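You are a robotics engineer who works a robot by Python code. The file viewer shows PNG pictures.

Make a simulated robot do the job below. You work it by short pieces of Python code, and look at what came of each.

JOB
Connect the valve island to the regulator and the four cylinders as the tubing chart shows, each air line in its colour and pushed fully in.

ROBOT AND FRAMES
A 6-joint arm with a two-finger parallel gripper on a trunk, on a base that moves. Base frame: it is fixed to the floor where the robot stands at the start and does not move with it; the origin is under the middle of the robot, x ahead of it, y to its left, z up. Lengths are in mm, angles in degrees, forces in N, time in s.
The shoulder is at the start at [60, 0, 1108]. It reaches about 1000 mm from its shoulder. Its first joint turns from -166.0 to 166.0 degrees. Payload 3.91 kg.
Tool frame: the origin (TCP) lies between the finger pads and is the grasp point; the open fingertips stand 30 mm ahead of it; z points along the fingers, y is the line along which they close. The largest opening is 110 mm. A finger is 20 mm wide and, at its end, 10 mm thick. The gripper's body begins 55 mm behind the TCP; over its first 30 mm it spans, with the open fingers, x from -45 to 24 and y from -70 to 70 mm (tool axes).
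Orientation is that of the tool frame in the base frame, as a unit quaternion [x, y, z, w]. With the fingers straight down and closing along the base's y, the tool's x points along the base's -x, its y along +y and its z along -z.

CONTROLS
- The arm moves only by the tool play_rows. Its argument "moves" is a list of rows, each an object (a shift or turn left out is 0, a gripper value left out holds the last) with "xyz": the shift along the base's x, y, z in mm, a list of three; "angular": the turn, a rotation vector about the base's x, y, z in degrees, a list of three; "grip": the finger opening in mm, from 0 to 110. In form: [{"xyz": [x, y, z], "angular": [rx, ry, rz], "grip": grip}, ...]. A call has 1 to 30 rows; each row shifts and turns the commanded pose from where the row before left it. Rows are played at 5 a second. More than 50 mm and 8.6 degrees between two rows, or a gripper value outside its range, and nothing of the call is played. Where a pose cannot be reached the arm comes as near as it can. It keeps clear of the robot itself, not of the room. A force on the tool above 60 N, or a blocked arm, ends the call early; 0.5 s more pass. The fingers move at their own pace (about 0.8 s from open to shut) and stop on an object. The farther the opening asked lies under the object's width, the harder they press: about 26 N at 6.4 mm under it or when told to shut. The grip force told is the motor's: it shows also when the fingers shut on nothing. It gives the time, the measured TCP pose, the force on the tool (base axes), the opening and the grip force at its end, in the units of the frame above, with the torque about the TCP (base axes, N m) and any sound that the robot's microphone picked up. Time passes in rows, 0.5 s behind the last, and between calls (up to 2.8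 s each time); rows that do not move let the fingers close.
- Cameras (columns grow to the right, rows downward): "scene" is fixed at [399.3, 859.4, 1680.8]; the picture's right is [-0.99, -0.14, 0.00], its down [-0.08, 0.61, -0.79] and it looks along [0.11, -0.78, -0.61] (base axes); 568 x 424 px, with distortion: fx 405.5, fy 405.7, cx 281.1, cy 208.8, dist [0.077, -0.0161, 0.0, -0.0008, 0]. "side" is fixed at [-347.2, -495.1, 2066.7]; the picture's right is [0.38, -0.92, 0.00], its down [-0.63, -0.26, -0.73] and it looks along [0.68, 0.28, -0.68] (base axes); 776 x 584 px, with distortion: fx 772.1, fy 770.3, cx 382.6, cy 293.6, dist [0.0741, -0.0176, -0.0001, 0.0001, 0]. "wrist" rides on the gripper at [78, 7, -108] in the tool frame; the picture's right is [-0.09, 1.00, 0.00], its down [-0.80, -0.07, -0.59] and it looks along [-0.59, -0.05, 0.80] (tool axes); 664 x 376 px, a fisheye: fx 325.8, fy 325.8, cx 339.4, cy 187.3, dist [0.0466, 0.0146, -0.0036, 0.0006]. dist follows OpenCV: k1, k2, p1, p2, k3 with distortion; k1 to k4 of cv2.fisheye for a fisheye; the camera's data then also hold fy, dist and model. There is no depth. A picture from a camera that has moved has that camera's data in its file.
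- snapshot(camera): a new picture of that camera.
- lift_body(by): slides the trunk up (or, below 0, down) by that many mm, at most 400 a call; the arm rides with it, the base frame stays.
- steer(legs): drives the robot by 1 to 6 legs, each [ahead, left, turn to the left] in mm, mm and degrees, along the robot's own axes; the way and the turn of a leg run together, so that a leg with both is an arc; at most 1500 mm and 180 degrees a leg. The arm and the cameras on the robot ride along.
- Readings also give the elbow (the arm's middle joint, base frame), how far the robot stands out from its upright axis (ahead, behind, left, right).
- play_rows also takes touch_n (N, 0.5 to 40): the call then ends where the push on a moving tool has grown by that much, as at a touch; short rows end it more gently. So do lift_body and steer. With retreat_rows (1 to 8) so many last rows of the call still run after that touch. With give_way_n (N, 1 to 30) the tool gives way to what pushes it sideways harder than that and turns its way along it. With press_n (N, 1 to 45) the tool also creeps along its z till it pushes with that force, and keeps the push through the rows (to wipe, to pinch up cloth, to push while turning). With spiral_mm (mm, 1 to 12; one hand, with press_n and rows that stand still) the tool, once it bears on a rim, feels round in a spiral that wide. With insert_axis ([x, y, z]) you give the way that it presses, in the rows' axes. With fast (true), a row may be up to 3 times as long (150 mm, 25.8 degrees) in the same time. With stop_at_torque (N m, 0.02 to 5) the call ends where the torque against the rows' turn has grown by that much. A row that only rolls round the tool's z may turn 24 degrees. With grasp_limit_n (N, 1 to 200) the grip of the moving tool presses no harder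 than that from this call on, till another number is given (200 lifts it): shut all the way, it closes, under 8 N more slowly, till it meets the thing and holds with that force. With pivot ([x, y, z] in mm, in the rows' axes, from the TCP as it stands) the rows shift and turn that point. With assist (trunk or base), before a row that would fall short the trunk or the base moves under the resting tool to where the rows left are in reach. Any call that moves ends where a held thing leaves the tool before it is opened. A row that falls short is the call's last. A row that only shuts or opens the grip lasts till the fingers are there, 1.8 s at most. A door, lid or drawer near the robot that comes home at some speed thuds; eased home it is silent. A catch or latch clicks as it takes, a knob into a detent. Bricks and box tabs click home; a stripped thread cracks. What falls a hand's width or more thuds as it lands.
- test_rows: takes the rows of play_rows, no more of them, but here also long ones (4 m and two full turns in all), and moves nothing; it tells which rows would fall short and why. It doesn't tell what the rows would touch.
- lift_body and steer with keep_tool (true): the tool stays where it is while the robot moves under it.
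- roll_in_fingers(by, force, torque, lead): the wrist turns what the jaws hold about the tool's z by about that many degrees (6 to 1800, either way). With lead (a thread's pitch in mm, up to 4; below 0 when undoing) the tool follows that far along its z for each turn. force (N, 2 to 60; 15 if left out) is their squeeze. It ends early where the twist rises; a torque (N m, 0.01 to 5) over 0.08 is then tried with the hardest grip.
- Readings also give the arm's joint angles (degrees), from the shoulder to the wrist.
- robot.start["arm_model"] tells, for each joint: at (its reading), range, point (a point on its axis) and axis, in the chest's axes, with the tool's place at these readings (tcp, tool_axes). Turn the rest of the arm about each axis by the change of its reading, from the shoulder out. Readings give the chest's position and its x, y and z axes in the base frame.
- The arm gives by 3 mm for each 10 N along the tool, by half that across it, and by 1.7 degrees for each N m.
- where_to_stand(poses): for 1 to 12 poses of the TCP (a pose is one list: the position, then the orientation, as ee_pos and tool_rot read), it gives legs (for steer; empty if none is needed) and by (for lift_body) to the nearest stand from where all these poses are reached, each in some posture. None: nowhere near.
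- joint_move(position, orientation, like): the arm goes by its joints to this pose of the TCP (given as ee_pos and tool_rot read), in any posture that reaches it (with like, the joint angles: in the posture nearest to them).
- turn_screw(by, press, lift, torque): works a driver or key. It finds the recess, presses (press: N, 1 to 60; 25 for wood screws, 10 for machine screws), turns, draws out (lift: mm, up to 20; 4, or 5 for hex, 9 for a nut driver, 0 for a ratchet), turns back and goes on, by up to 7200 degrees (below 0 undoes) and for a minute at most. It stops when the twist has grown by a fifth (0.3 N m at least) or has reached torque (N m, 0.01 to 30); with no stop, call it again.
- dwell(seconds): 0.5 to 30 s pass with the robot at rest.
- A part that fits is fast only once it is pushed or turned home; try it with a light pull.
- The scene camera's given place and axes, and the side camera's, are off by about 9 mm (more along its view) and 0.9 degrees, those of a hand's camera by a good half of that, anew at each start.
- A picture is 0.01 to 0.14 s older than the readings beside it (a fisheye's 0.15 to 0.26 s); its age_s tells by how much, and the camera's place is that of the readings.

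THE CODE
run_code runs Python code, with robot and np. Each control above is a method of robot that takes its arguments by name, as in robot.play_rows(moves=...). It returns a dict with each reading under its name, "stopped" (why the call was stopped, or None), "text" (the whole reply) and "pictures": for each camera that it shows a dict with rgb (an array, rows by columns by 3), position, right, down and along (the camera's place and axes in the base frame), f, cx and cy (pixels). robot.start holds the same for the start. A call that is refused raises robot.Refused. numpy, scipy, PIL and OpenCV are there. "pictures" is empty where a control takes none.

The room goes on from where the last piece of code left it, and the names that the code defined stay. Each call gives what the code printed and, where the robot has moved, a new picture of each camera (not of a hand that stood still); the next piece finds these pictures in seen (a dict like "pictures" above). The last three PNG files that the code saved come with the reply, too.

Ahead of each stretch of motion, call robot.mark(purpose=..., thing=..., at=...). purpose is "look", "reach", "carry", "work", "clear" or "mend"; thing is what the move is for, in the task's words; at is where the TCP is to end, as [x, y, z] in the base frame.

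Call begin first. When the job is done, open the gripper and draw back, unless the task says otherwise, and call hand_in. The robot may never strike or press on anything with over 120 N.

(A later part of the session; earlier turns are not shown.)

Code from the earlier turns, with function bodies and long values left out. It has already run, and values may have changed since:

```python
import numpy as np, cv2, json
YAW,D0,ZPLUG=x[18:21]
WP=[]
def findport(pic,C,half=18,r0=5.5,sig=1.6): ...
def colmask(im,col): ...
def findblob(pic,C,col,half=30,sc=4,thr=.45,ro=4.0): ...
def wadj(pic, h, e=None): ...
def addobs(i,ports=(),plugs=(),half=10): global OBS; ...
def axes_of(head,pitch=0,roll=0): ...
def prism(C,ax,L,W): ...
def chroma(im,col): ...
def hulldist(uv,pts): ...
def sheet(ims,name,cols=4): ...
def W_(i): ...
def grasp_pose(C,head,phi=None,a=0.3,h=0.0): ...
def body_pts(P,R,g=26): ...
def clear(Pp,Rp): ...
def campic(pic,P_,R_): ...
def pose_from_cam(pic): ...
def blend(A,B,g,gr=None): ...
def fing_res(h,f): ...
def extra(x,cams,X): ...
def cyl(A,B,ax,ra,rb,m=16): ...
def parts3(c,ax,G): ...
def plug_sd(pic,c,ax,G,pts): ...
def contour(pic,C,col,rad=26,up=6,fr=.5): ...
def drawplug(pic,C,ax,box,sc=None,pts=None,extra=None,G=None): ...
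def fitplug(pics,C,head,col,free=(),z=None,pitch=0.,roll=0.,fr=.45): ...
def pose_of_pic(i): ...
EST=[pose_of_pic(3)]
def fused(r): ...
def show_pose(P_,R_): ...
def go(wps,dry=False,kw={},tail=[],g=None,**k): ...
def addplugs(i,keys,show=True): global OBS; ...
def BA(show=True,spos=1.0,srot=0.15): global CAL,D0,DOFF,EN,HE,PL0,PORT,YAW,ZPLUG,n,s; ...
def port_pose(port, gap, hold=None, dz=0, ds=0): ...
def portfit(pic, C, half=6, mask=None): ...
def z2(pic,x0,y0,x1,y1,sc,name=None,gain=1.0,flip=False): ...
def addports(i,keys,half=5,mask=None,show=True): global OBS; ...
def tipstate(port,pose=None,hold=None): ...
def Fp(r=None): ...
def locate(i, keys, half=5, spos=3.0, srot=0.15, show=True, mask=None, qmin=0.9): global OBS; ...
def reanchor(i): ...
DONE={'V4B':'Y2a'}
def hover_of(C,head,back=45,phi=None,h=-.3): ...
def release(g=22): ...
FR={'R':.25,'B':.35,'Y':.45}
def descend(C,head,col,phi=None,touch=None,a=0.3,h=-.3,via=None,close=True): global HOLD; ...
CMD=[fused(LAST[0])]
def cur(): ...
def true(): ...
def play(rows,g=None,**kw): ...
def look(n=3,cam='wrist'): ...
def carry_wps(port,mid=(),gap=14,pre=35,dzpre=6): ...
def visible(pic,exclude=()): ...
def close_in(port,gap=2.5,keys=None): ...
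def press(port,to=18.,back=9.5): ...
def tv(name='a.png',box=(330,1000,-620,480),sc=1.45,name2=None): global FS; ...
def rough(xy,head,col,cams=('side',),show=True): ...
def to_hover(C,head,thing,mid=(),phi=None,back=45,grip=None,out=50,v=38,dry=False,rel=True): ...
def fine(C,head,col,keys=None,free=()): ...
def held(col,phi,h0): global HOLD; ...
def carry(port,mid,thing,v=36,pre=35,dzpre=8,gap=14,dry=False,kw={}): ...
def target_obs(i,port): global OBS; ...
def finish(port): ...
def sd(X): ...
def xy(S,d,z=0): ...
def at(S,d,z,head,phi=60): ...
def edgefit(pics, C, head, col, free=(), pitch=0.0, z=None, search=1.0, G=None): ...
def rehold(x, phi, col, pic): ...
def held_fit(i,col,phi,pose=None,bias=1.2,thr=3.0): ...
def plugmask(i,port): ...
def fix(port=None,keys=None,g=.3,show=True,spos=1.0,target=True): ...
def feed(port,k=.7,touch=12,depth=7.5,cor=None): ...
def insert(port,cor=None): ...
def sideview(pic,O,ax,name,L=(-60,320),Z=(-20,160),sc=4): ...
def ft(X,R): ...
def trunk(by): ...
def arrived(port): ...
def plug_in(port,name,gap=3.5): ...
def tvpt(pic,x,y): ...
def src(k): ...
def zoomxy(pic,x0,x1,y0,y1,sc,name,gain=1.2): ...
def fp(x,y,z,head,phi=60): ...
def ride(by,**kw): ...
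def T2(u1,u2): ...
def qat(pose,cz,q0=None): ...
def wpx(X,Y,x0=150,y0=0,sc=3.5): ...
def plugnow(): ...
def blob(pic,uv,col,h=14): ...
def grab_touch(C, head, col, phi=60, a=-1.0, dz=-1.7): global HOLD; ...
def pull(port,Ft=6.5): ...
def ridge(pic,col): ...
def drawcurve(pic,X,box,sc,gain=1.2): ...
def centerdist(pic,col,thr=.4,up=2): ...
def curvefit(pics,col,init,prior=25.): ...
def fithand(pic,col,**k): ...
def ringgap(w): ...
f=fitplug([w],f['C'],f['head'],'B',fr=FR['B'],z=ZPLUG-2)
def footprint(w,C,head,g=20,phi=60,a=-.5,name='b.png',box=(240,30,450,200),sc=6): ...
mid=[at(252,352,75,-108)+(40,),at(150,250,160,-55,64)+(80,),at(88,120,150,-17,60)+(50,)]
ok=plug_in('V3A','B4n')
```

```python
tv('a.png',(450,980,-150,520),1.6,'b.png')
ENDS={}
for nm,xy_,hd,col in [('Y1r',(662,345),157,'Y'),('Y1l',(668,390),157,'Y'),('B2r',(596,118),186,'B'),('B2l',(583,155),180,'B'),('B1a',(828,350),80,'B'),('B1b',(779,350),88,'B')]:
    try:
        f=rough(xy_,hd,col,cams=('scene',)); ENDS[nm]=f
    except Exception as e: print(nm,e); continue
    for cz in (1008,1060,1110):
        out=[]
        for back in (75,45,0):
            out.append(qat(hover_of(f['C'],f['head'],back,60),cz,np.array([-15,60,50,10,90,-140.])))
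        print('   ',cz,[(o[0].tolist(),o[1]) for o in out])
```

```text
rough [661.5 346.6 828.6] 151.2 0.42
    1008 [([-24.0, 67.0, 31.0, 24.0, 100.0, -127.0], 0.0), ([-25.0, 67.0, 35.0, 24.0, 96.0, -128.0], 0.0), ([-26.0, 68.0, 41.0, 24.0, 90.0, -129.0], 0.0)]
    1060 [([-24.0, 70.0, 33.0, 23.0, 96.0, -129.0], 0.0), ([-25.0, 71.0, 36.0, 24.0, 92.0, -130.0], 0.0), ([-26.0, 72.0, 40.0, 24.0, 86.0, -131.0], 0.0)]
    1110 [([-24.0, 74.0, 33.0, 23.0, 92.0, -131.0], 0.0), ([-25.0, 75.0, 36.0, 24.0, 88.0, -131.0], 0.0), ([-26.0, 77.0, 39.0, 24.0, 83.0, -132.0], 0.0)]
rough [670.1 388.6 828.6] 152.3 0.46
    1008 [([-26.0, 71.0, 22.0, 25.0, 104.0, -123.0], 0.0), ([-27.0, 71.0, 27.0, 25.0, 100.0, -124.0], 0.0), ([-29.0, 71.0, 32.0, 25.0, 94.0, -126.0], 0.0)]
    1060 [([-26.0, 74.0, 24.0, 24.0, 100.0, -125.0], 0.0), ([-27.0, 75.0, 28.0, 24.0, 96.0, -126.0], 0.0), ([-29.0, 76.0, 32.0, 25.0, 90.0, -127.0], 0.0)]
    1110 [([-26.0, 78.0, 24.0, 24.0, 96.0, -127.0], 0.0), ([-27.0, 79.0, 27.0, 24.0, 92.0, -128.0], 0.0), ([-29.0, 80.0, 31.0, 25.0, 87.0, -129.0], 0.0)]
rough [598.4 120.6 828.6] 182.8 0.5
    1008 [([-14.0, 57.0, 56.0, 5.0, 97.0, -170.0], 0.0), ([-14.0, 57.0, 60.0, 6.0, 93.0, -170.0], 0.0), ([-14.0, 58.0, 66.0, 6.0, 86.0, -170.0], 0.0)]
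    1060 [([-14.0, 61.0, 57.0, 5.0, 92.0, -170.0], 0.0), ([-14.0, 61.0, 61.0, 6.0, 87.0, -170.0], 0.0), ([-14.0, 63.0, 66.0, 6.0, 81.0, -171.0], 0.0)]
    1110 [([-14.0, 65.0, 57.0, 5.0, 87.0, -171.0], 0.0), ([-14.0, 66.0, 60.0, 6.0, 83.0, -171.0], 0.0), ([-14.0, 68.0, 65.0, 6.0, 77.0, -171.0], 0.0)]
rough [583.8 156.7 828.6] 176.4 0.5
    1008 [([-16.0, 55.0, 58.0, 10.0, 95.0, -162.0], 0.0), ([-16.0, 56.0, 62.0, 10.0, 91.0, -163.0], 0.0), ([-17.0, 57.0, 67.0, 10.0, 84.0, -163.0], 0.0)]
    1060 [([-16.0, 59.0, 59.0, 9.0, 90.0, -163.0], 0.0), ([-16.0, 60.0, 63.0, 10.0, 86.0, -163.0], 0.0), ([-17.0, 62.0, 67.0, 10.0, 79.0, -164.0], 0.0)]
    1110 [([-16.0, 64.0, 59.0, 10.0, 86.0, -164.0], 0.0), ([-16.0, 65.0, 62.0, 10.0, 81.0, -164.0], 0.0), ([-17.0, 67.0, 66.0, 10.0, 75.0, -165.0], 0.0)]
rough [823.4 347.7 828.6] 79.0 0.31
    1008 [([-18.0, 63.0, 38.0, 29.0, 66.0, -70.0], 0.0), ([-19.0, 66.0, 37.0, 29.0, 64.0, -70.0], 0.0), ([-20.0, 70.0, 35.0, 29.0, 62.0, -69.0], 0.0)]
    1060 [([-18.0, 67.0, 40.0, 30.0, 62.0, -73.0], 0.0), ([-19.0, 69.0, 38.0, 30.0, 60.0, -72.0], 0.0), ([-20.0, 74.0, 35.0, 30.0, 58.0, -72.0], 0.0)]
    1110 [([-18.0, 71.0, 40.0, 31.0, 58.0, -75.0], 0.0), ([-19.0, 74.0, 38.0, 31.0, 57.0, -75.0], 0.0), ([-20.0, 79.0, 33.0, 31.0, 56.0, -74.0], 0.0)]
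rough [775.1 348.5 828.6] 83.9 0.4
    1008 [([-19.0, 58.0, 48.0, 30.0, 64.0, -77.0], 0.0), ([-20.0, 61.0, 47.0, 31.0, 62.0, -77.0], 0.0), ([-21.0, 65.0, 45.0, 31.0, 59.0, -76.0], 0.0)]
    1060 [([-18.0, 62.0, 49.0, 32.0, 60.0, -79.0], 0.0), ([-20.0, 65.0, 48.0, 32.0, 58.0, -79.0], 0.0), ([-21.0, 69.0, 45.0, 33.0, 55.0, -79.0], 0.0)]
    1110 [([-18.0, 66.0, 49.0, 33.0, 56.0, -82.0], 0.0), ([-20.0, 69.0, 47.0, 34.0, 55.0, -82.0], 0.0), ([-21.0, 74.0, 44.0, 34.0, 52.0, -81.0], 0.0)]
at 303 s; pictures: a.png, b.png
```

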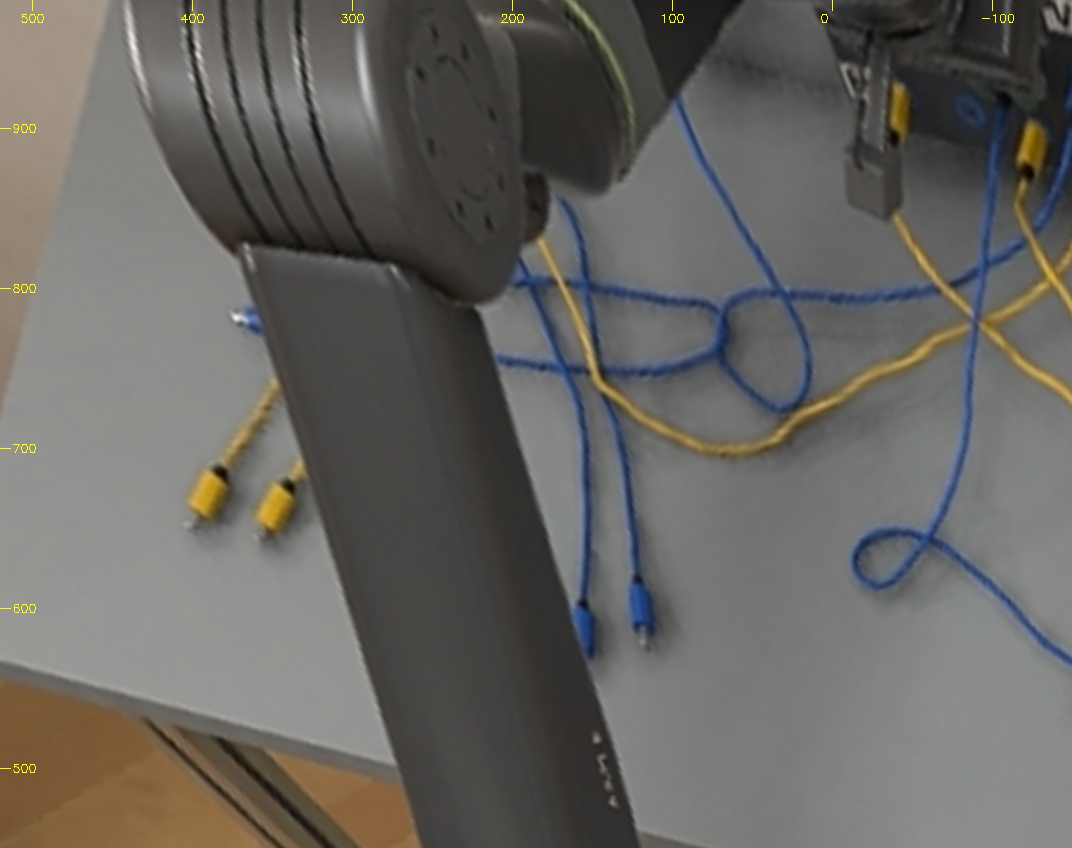

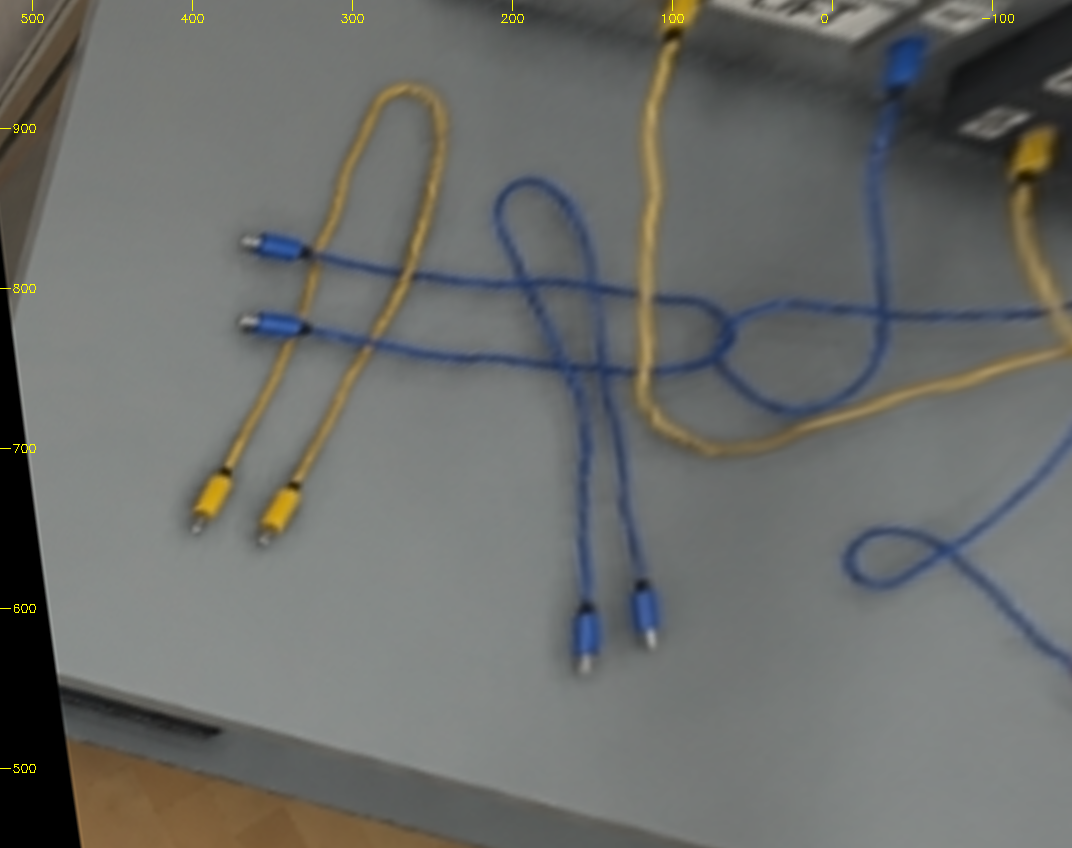

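```python
f=ENDS['Y1r']; C=f['C']; hd=152
mid=[at(-40,180,180,40,68)+(90,),at(-260,290,130,120,68)+(60,)]
P_,R_=cur(); Ph,Rh=hover_of(C,hd,45,60)
wps=[(P_-50*R_[:,2],R_,25)]+mid+[(Ph-22*Rh[:,2],Rh,20),(Ph,Rh)]
rows,Pp,Rp=go(wps,dry=True,v=42)
print(robot.test_rows(moves=rows)['text'][:300])
```

```text
25 rows; q min [ -24.   35.   34.   -6.   36. -129.    0.] max [ 8. 67. 73. 24. 98. 11.  0.] end [ -24.   67.   35.   24.   96. -129.    0.] dq [ 2.  5.  7.  5.  5. 10.  0.] clear of face plane 9, lowest 39.7 over table
every row is in reach
at 303 s; pictures: scene, wrist, side
```

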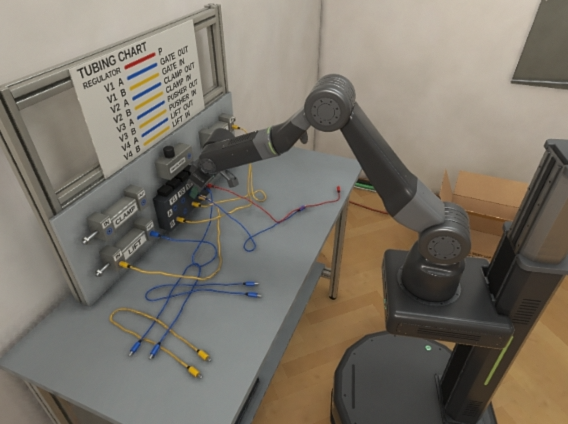

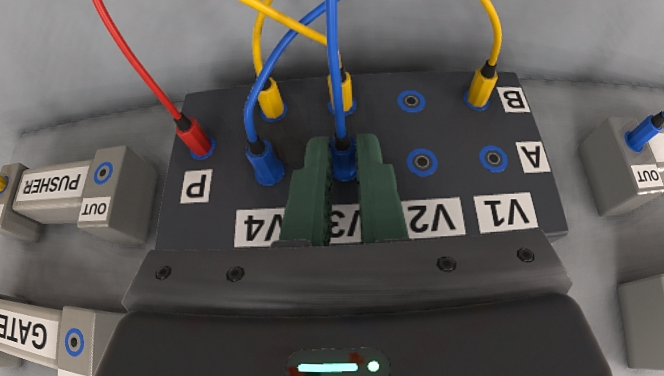

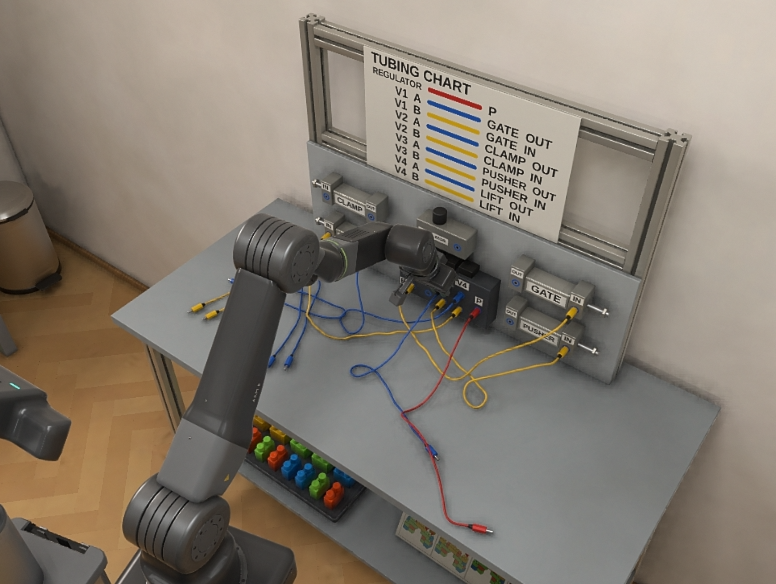

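```python
release()
robot.mark(purpose='reach',thing='yellow air line end for CLAMP IN',at=grasp_pose(C,hd,60)[0].round().tolist())
r=go(wps,v=42,tail=[{}]); w=look()
f=fine(C,hd,'Y'); w=W_(len(WP)-1)
f=fitplug([w],f['C'],f['head'],'Y',fr=FR['Y'],z=ZPLUG-1); print(f['x'])
footprint(w,f['C'],f['head'],g=22)
```

```text
released 21.8 [ 0.7  0.4 -0. ]
t 310.6 pos [695.1, 330.4, 893.0] head -208.0 phi 59.9 roll 0.1 F [0.9, 0.4, -0.8] T [0.0, 0.01, 0.03] g 21.8 0.0 q [ -24.4   67.2   34.7   23.5   96.8 -128.7] chest [52.1, 40.5, 1009.2] STOP None
    ["joints allow a turn about the tool's z of: [300.0, -40.0]"]
   read-cmd (n,s,z) [ 0.4 -1.4 -0.3] [-0.05  0.12 -0.02]
pic 78
fine [662.2 345.2 150. ] rms 0.19 moved [ 0.7 -1.4  0. ]
[660.98773938 345.86750208 149.98392294]
at 311 s; pictures: scene, wrist, side, a.png, b.png
```

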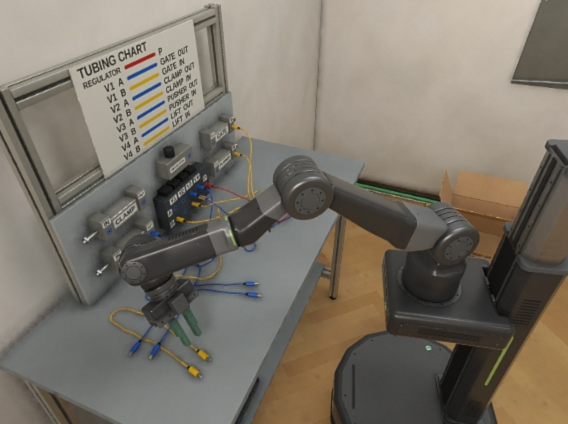

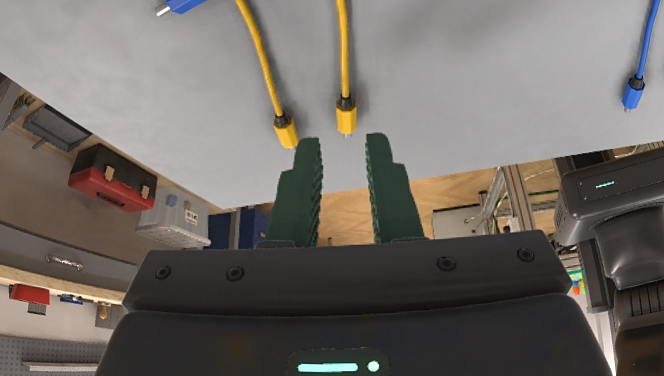

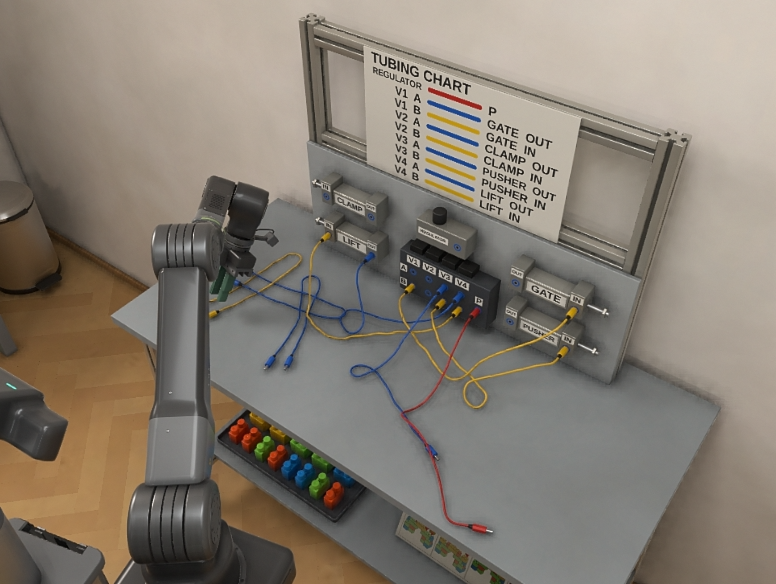

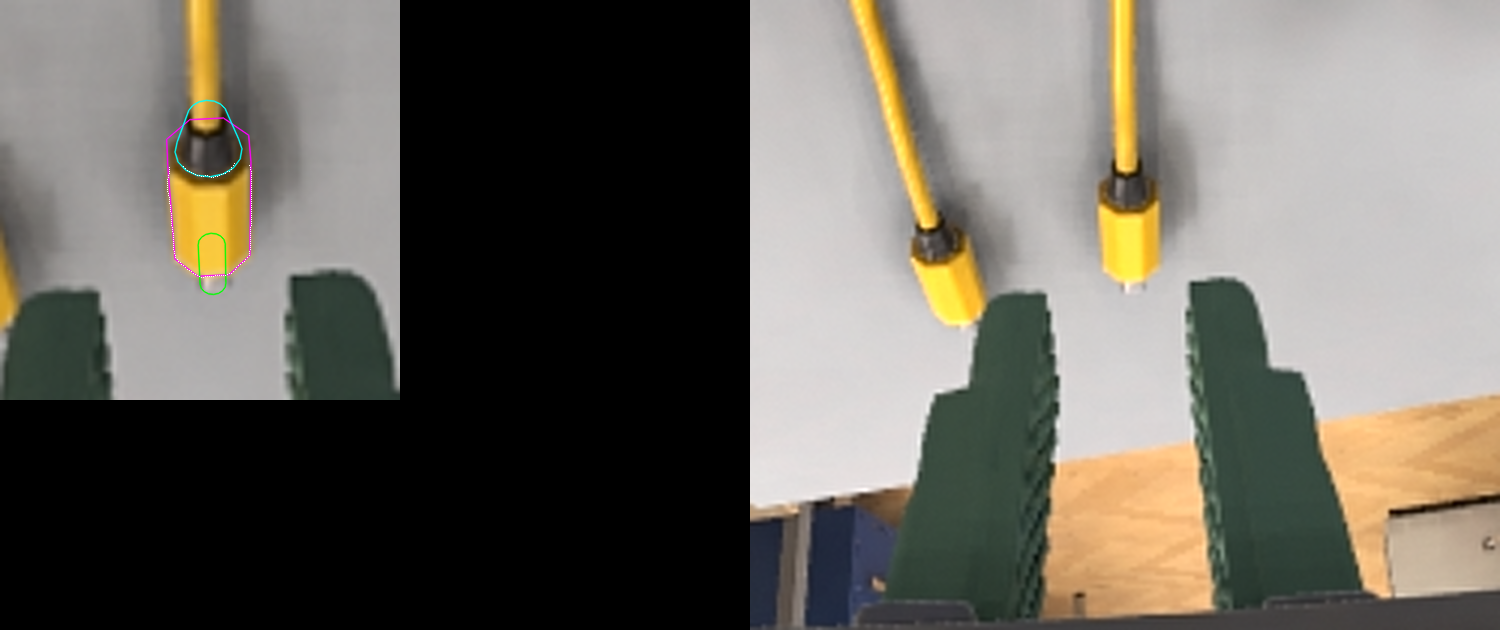

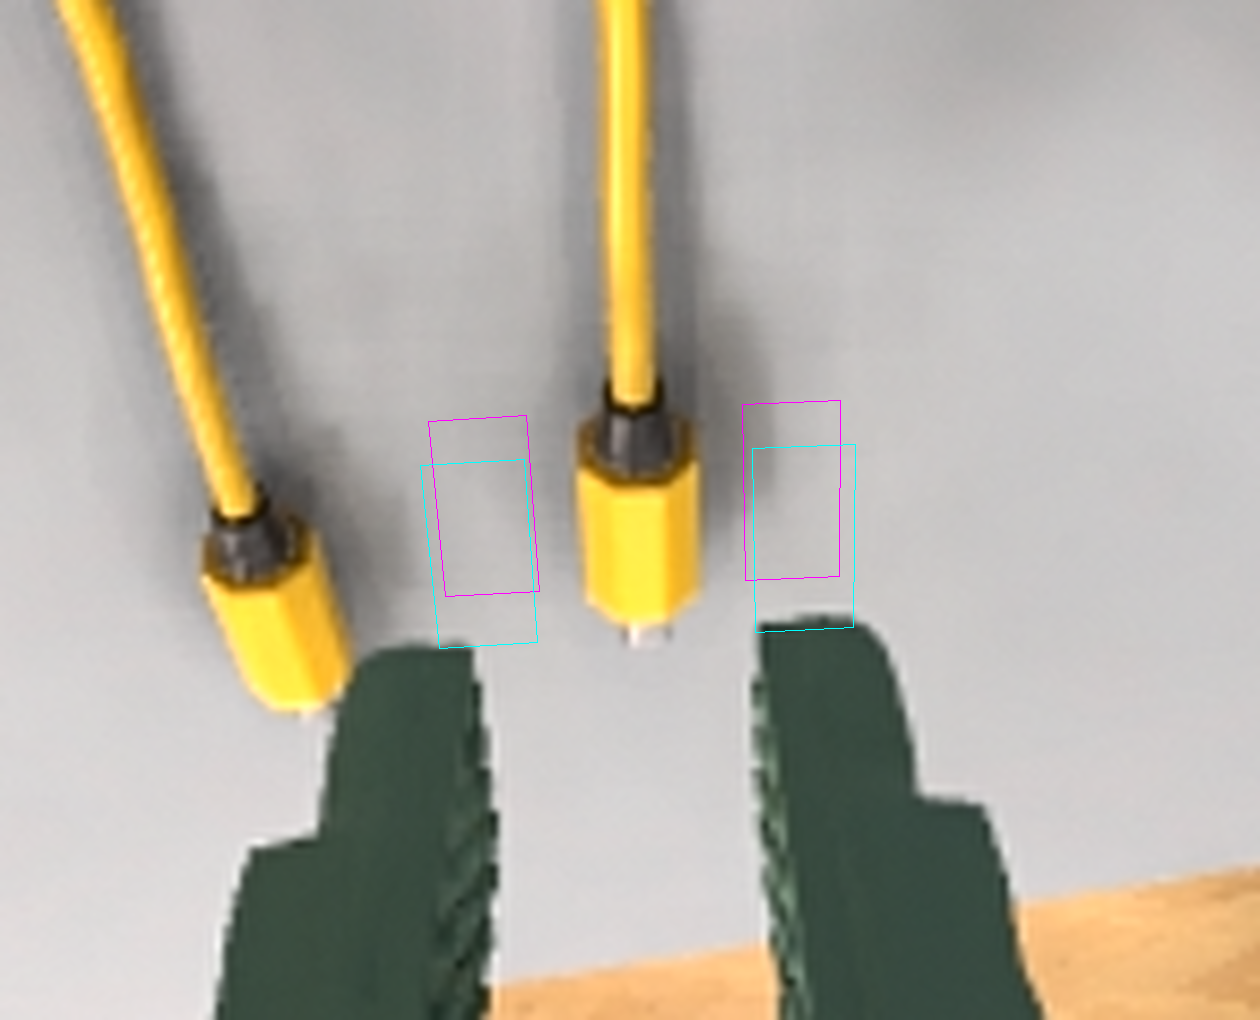

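```python
r=grab_touch(f['C'],f['head'],'Y',a=-0.3)
swing=[fp(664,358,50,144,59)+(25,),fp(700,425,100,118,55)+(50,),fp(765,485,125,88,50)]
go(swing,dry=True,v=26);
```

```text
t 312.0 pos [673.1, 338.5, 852.3] head -209.8 phi 60.1 roll -0.1 F [0.0, 0.8, -0.9] T [0.02, -0.02, -0.01] g 21.8 0.1 q [ -25.6   67.2   41.6   24.2   89.2 -128.7] chest [52.1, 40.6, 1009.2] STOP None
    ["joints allow a turn about the tool's z of: [300.0, -40.0]"]
   read-cmd (n,s,z) [-1.2  0.  -2.3] [ 0.02 -0.15  0.25]
t 313.7 pos [672.2, 338.6, 850.8] head -209.8 phi 60.1 roll -0.1 F [-0.8, 0.0, -0.5] T [0.0, 0.02, -0.03] g 21.7 0.1 q [ -25.6   67.2   41.8   24.2   88.9 -128.9] chest [52.0, 40.6, 1009.2] STOP stopped in row 4: the force on the tool changed by as much as was asked; the commanded pose now lies on the row's line, as far along as the tool got
    ["joints allow a turn about the tool's z of: [300.0, -40.0]", "stopped in row 4: the force on the tool changed by as much as was asked; the commanded pose now lies on the row's line, as far along as the tool got"]
   read-cmd (n,s,z) [-2.   0.1 -0.1] [ 0.02 -0.14  0.24]
touch at -3.8 [-0.8  0.2 -0.5] True
t 314.5 pos [672.3, 338.3, 850.8] head -209.9 phi 60.1 roll -0.1 F [-0.1, -0.2, 0.0] T [0.03, 0.06, 0.0] g 11.4 25.7 q [ -25.6   67.3   41.8   24.2   89.  -128.8] chest [52.0, 40.6, 1009.2] STOP None
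    ['mean force: [0.07, 0.23, 0.31]', "joints allow a turn about the tool's z of: [300.0, -40.0]"]
   read-cmd (n,s,z) [-1.4  0.4 -0.1] [-0.01 -0.11  0.08]
pic 79
in hand: a 3.10 y -0.63 h 1.06 yaw -1.7 pitch 1.8  rms 0.83 n 141
11 rows; q min [ -28.   62.   32.   24.   67. -129.    0.] max [-25.  67.  42.  37.  91. -69.   0.] end [-28.  62.  32.  37.  67. -69.   0.] dq [1. 2. 2. 3. 5. 7. 0.] clear of face plane 114, lowest -2.8 over table
at 315 s; pictures: scene, wrist, side, a.png
```

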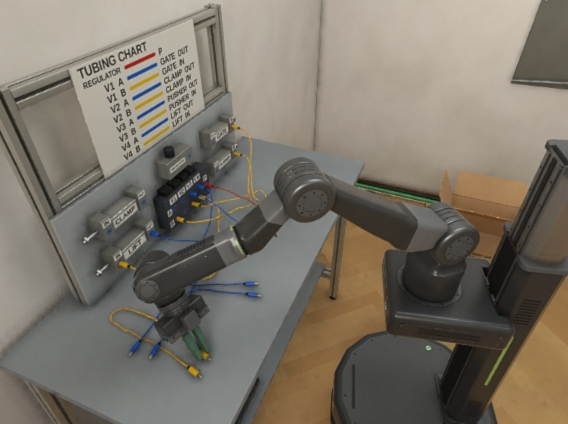

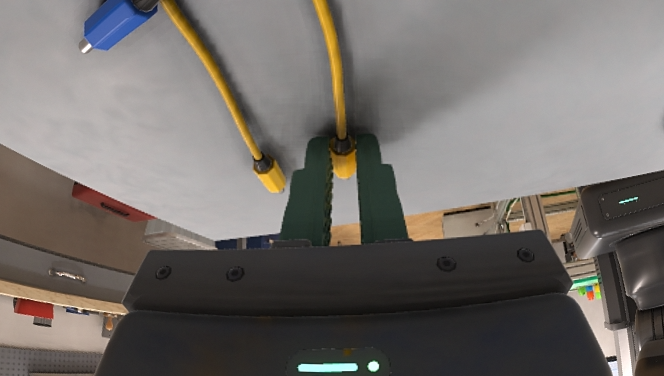

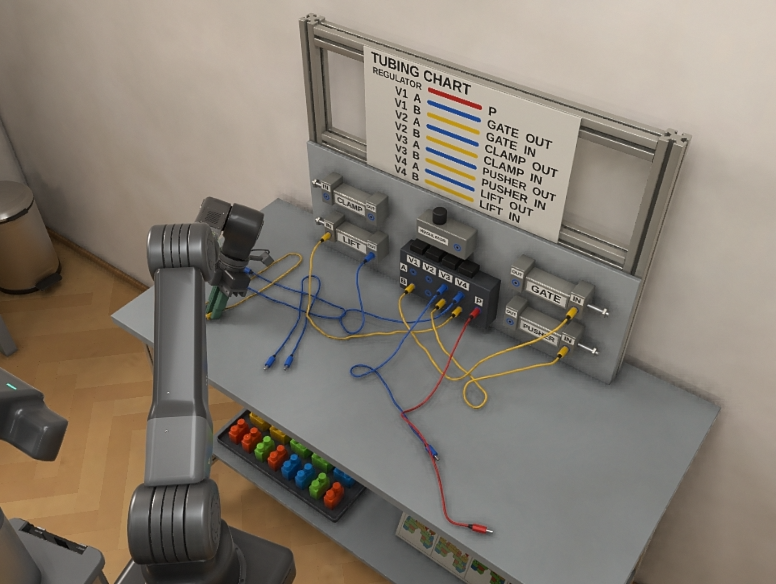

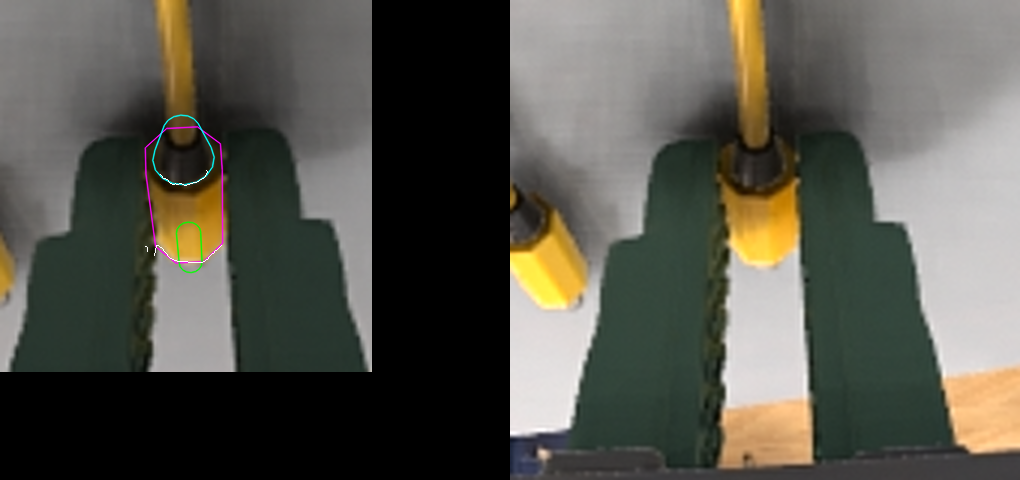

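```python
robot.mark(purpose='carry',thing='yellow air line end to CLAMP IN, slipping its line from under a blue one',at=port_pose('CI',-12)[0].round().tolist())
r=go(swing,v=26,tail=[{}])
w=look()
pc=look(6,'scene'); z2(pc,60,240,260,420,6,'c.png',1.3);
ps=look(6,'side'); z2(ps,150,190,370,380,5,'b.png',1.3);
```

```text
t 317.3 pos [764.0, 465.6, 975.5] head 87.8 phi 50.1 roll -0.1 F [0.0, -0.2, -1.5] T [0.0, -0.01, 0.0] g 11.4 26.0 q [-28.4  62.2  32.5  36.9  67.  -68.7] chest [51.9, 40.7, 1009.2] STOP None
    ["joints allow a turn about the tool's z of: [240.0, -100.0]"]
   read-cmd (n,s,z) [-0.3  0.2 -1.1] [-0.06 -0.14 -0.21]
pic 80
at 317 s; pictures: scene, wrist, side, c.png, b.png
```

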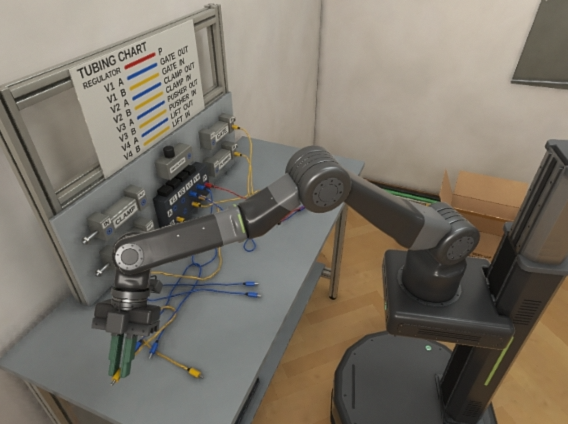

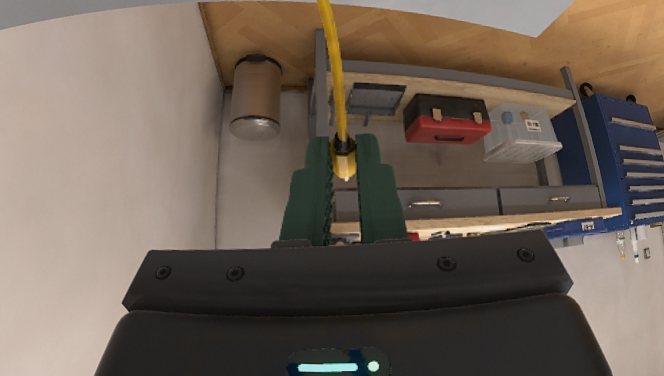

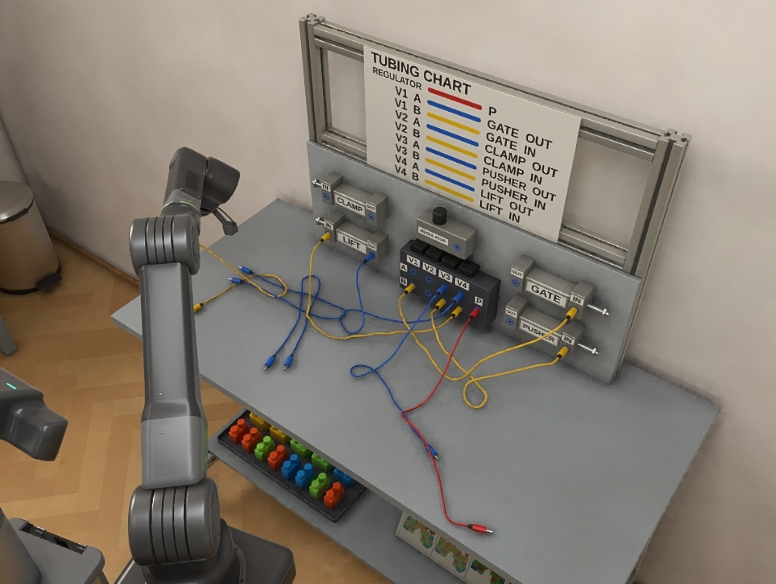

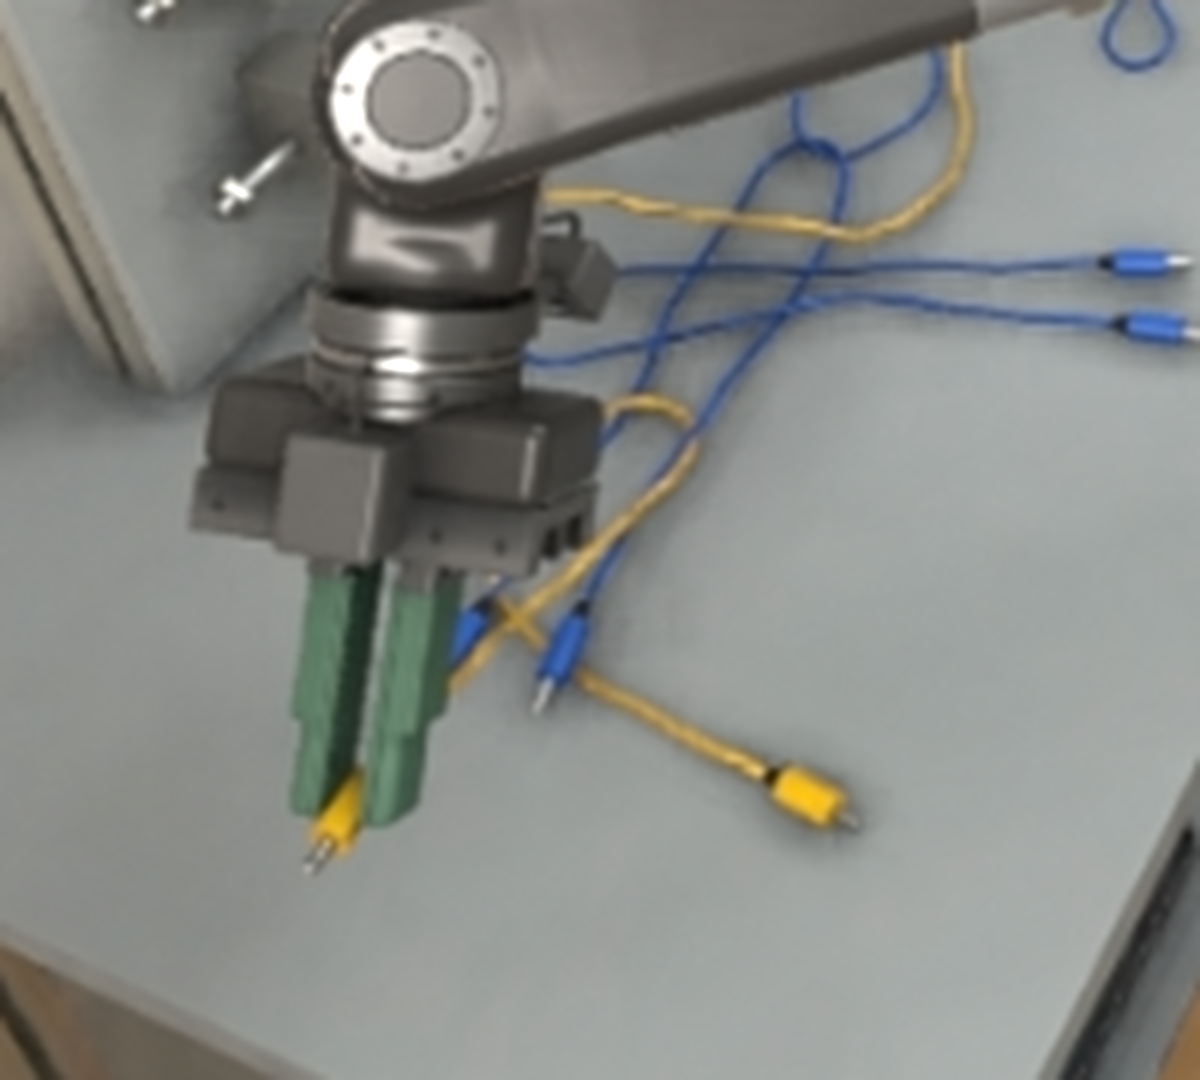

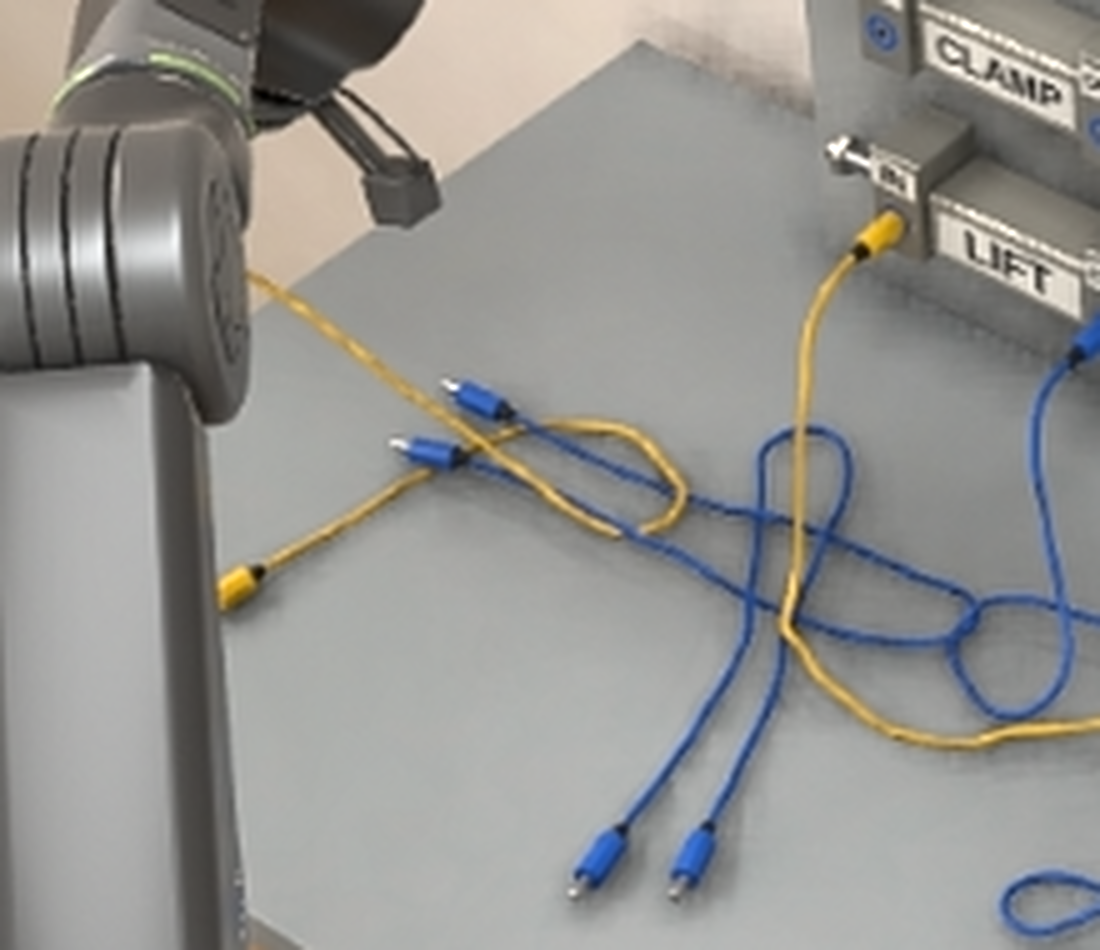

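```python
wps=[fp(690,555,215,95,50)+(40,),fp(660,570,290,95,50)]
go(wps,dry=True,v=22)
r=go(wps,v=22,tail=[{}])
pc=look(6,'scene'); z2(pc,60,240,260,420,6,'c.png',1.3);
ps=look(6,'side'); z2(ps,150,190,370,380,5,'b.png',1.3);
```

```text
12 rows; q min [-39.  51.  28.  33.  67. -69.   0.] max [-28.  62.  33.  37.  78. -57.   0.] end [-39.  51.  28.  33.  78. -57.   0.] dq [1. 1. 1. 0. 1. 2. 0.] clear of face plane 151, lowest 124.3 over table
t 320.1 pos [660.9, 549.9, 1140.6] head -264.9 phi 49.8 roll 0.1 F [-0.5, -0.5, -1.0] T [-0.02, 0.02, -0.01] g 11.4 25.9 q [-38.3  51.4  27.7  33.6  78.3 -57.1] chest [51.7, 40.9, 1009.2] STOP None
    ["joints allow a turn about the tool's z of: [230.0, -110.0]"]
   read-cmd (n,s,z) [-0.5  1.1 -1. ] [0.15 0.12 0.13]
at 320 s; pictures: scene, wrist, side, c.png, b.png
```

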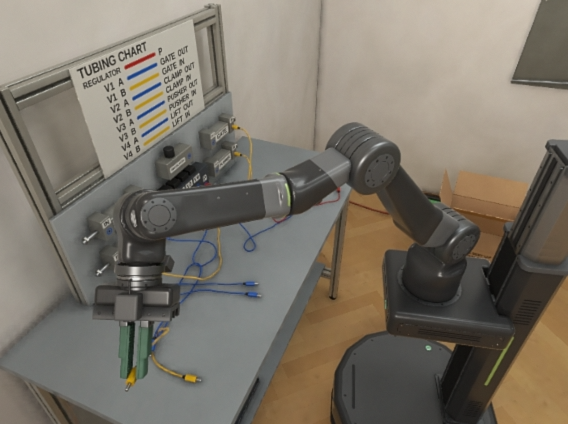

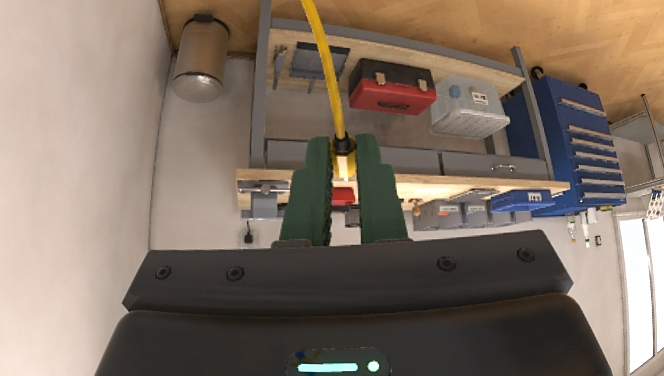

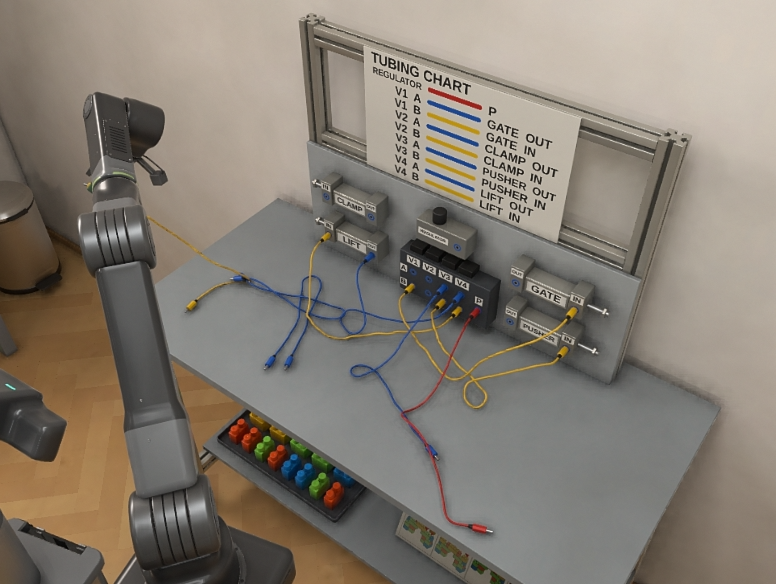

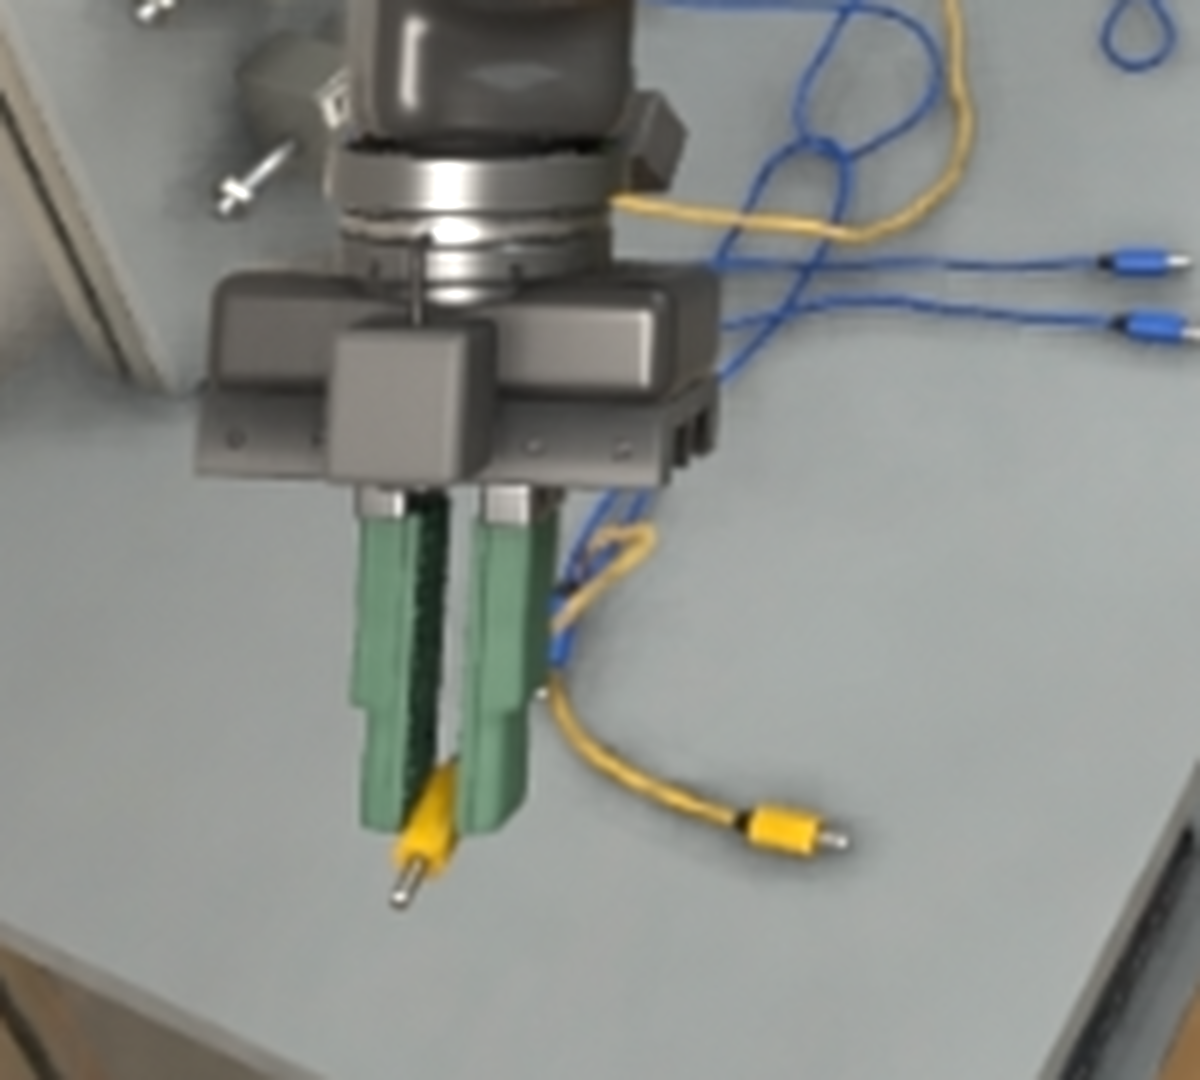

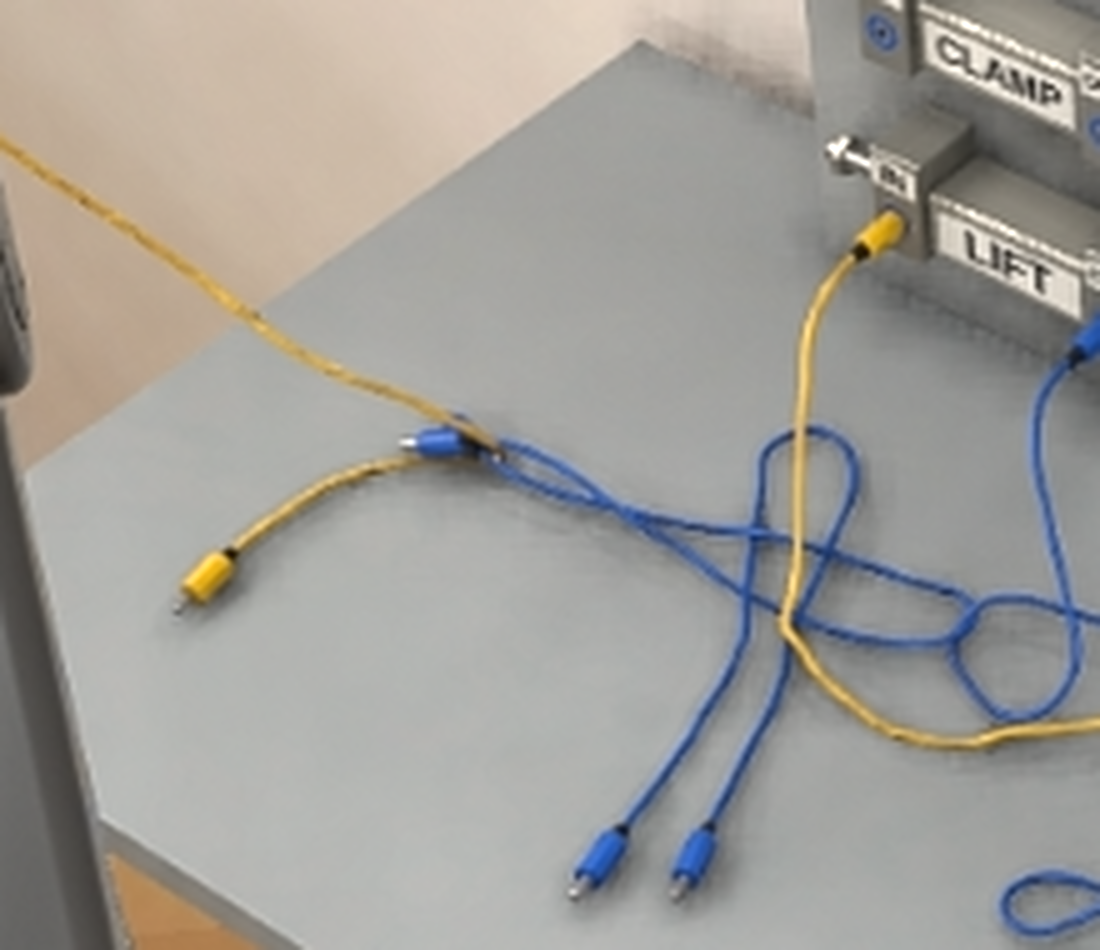

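```python
ps=look(16,'side'); z2(ps,215,258,290,308,16,'b.png',1.3);
pc=look(16,'scene'); z2(pc,140,305,195,370,16,'c.png',1.3);
```

```text
at 320 s; pictures: b.png, c.png
```

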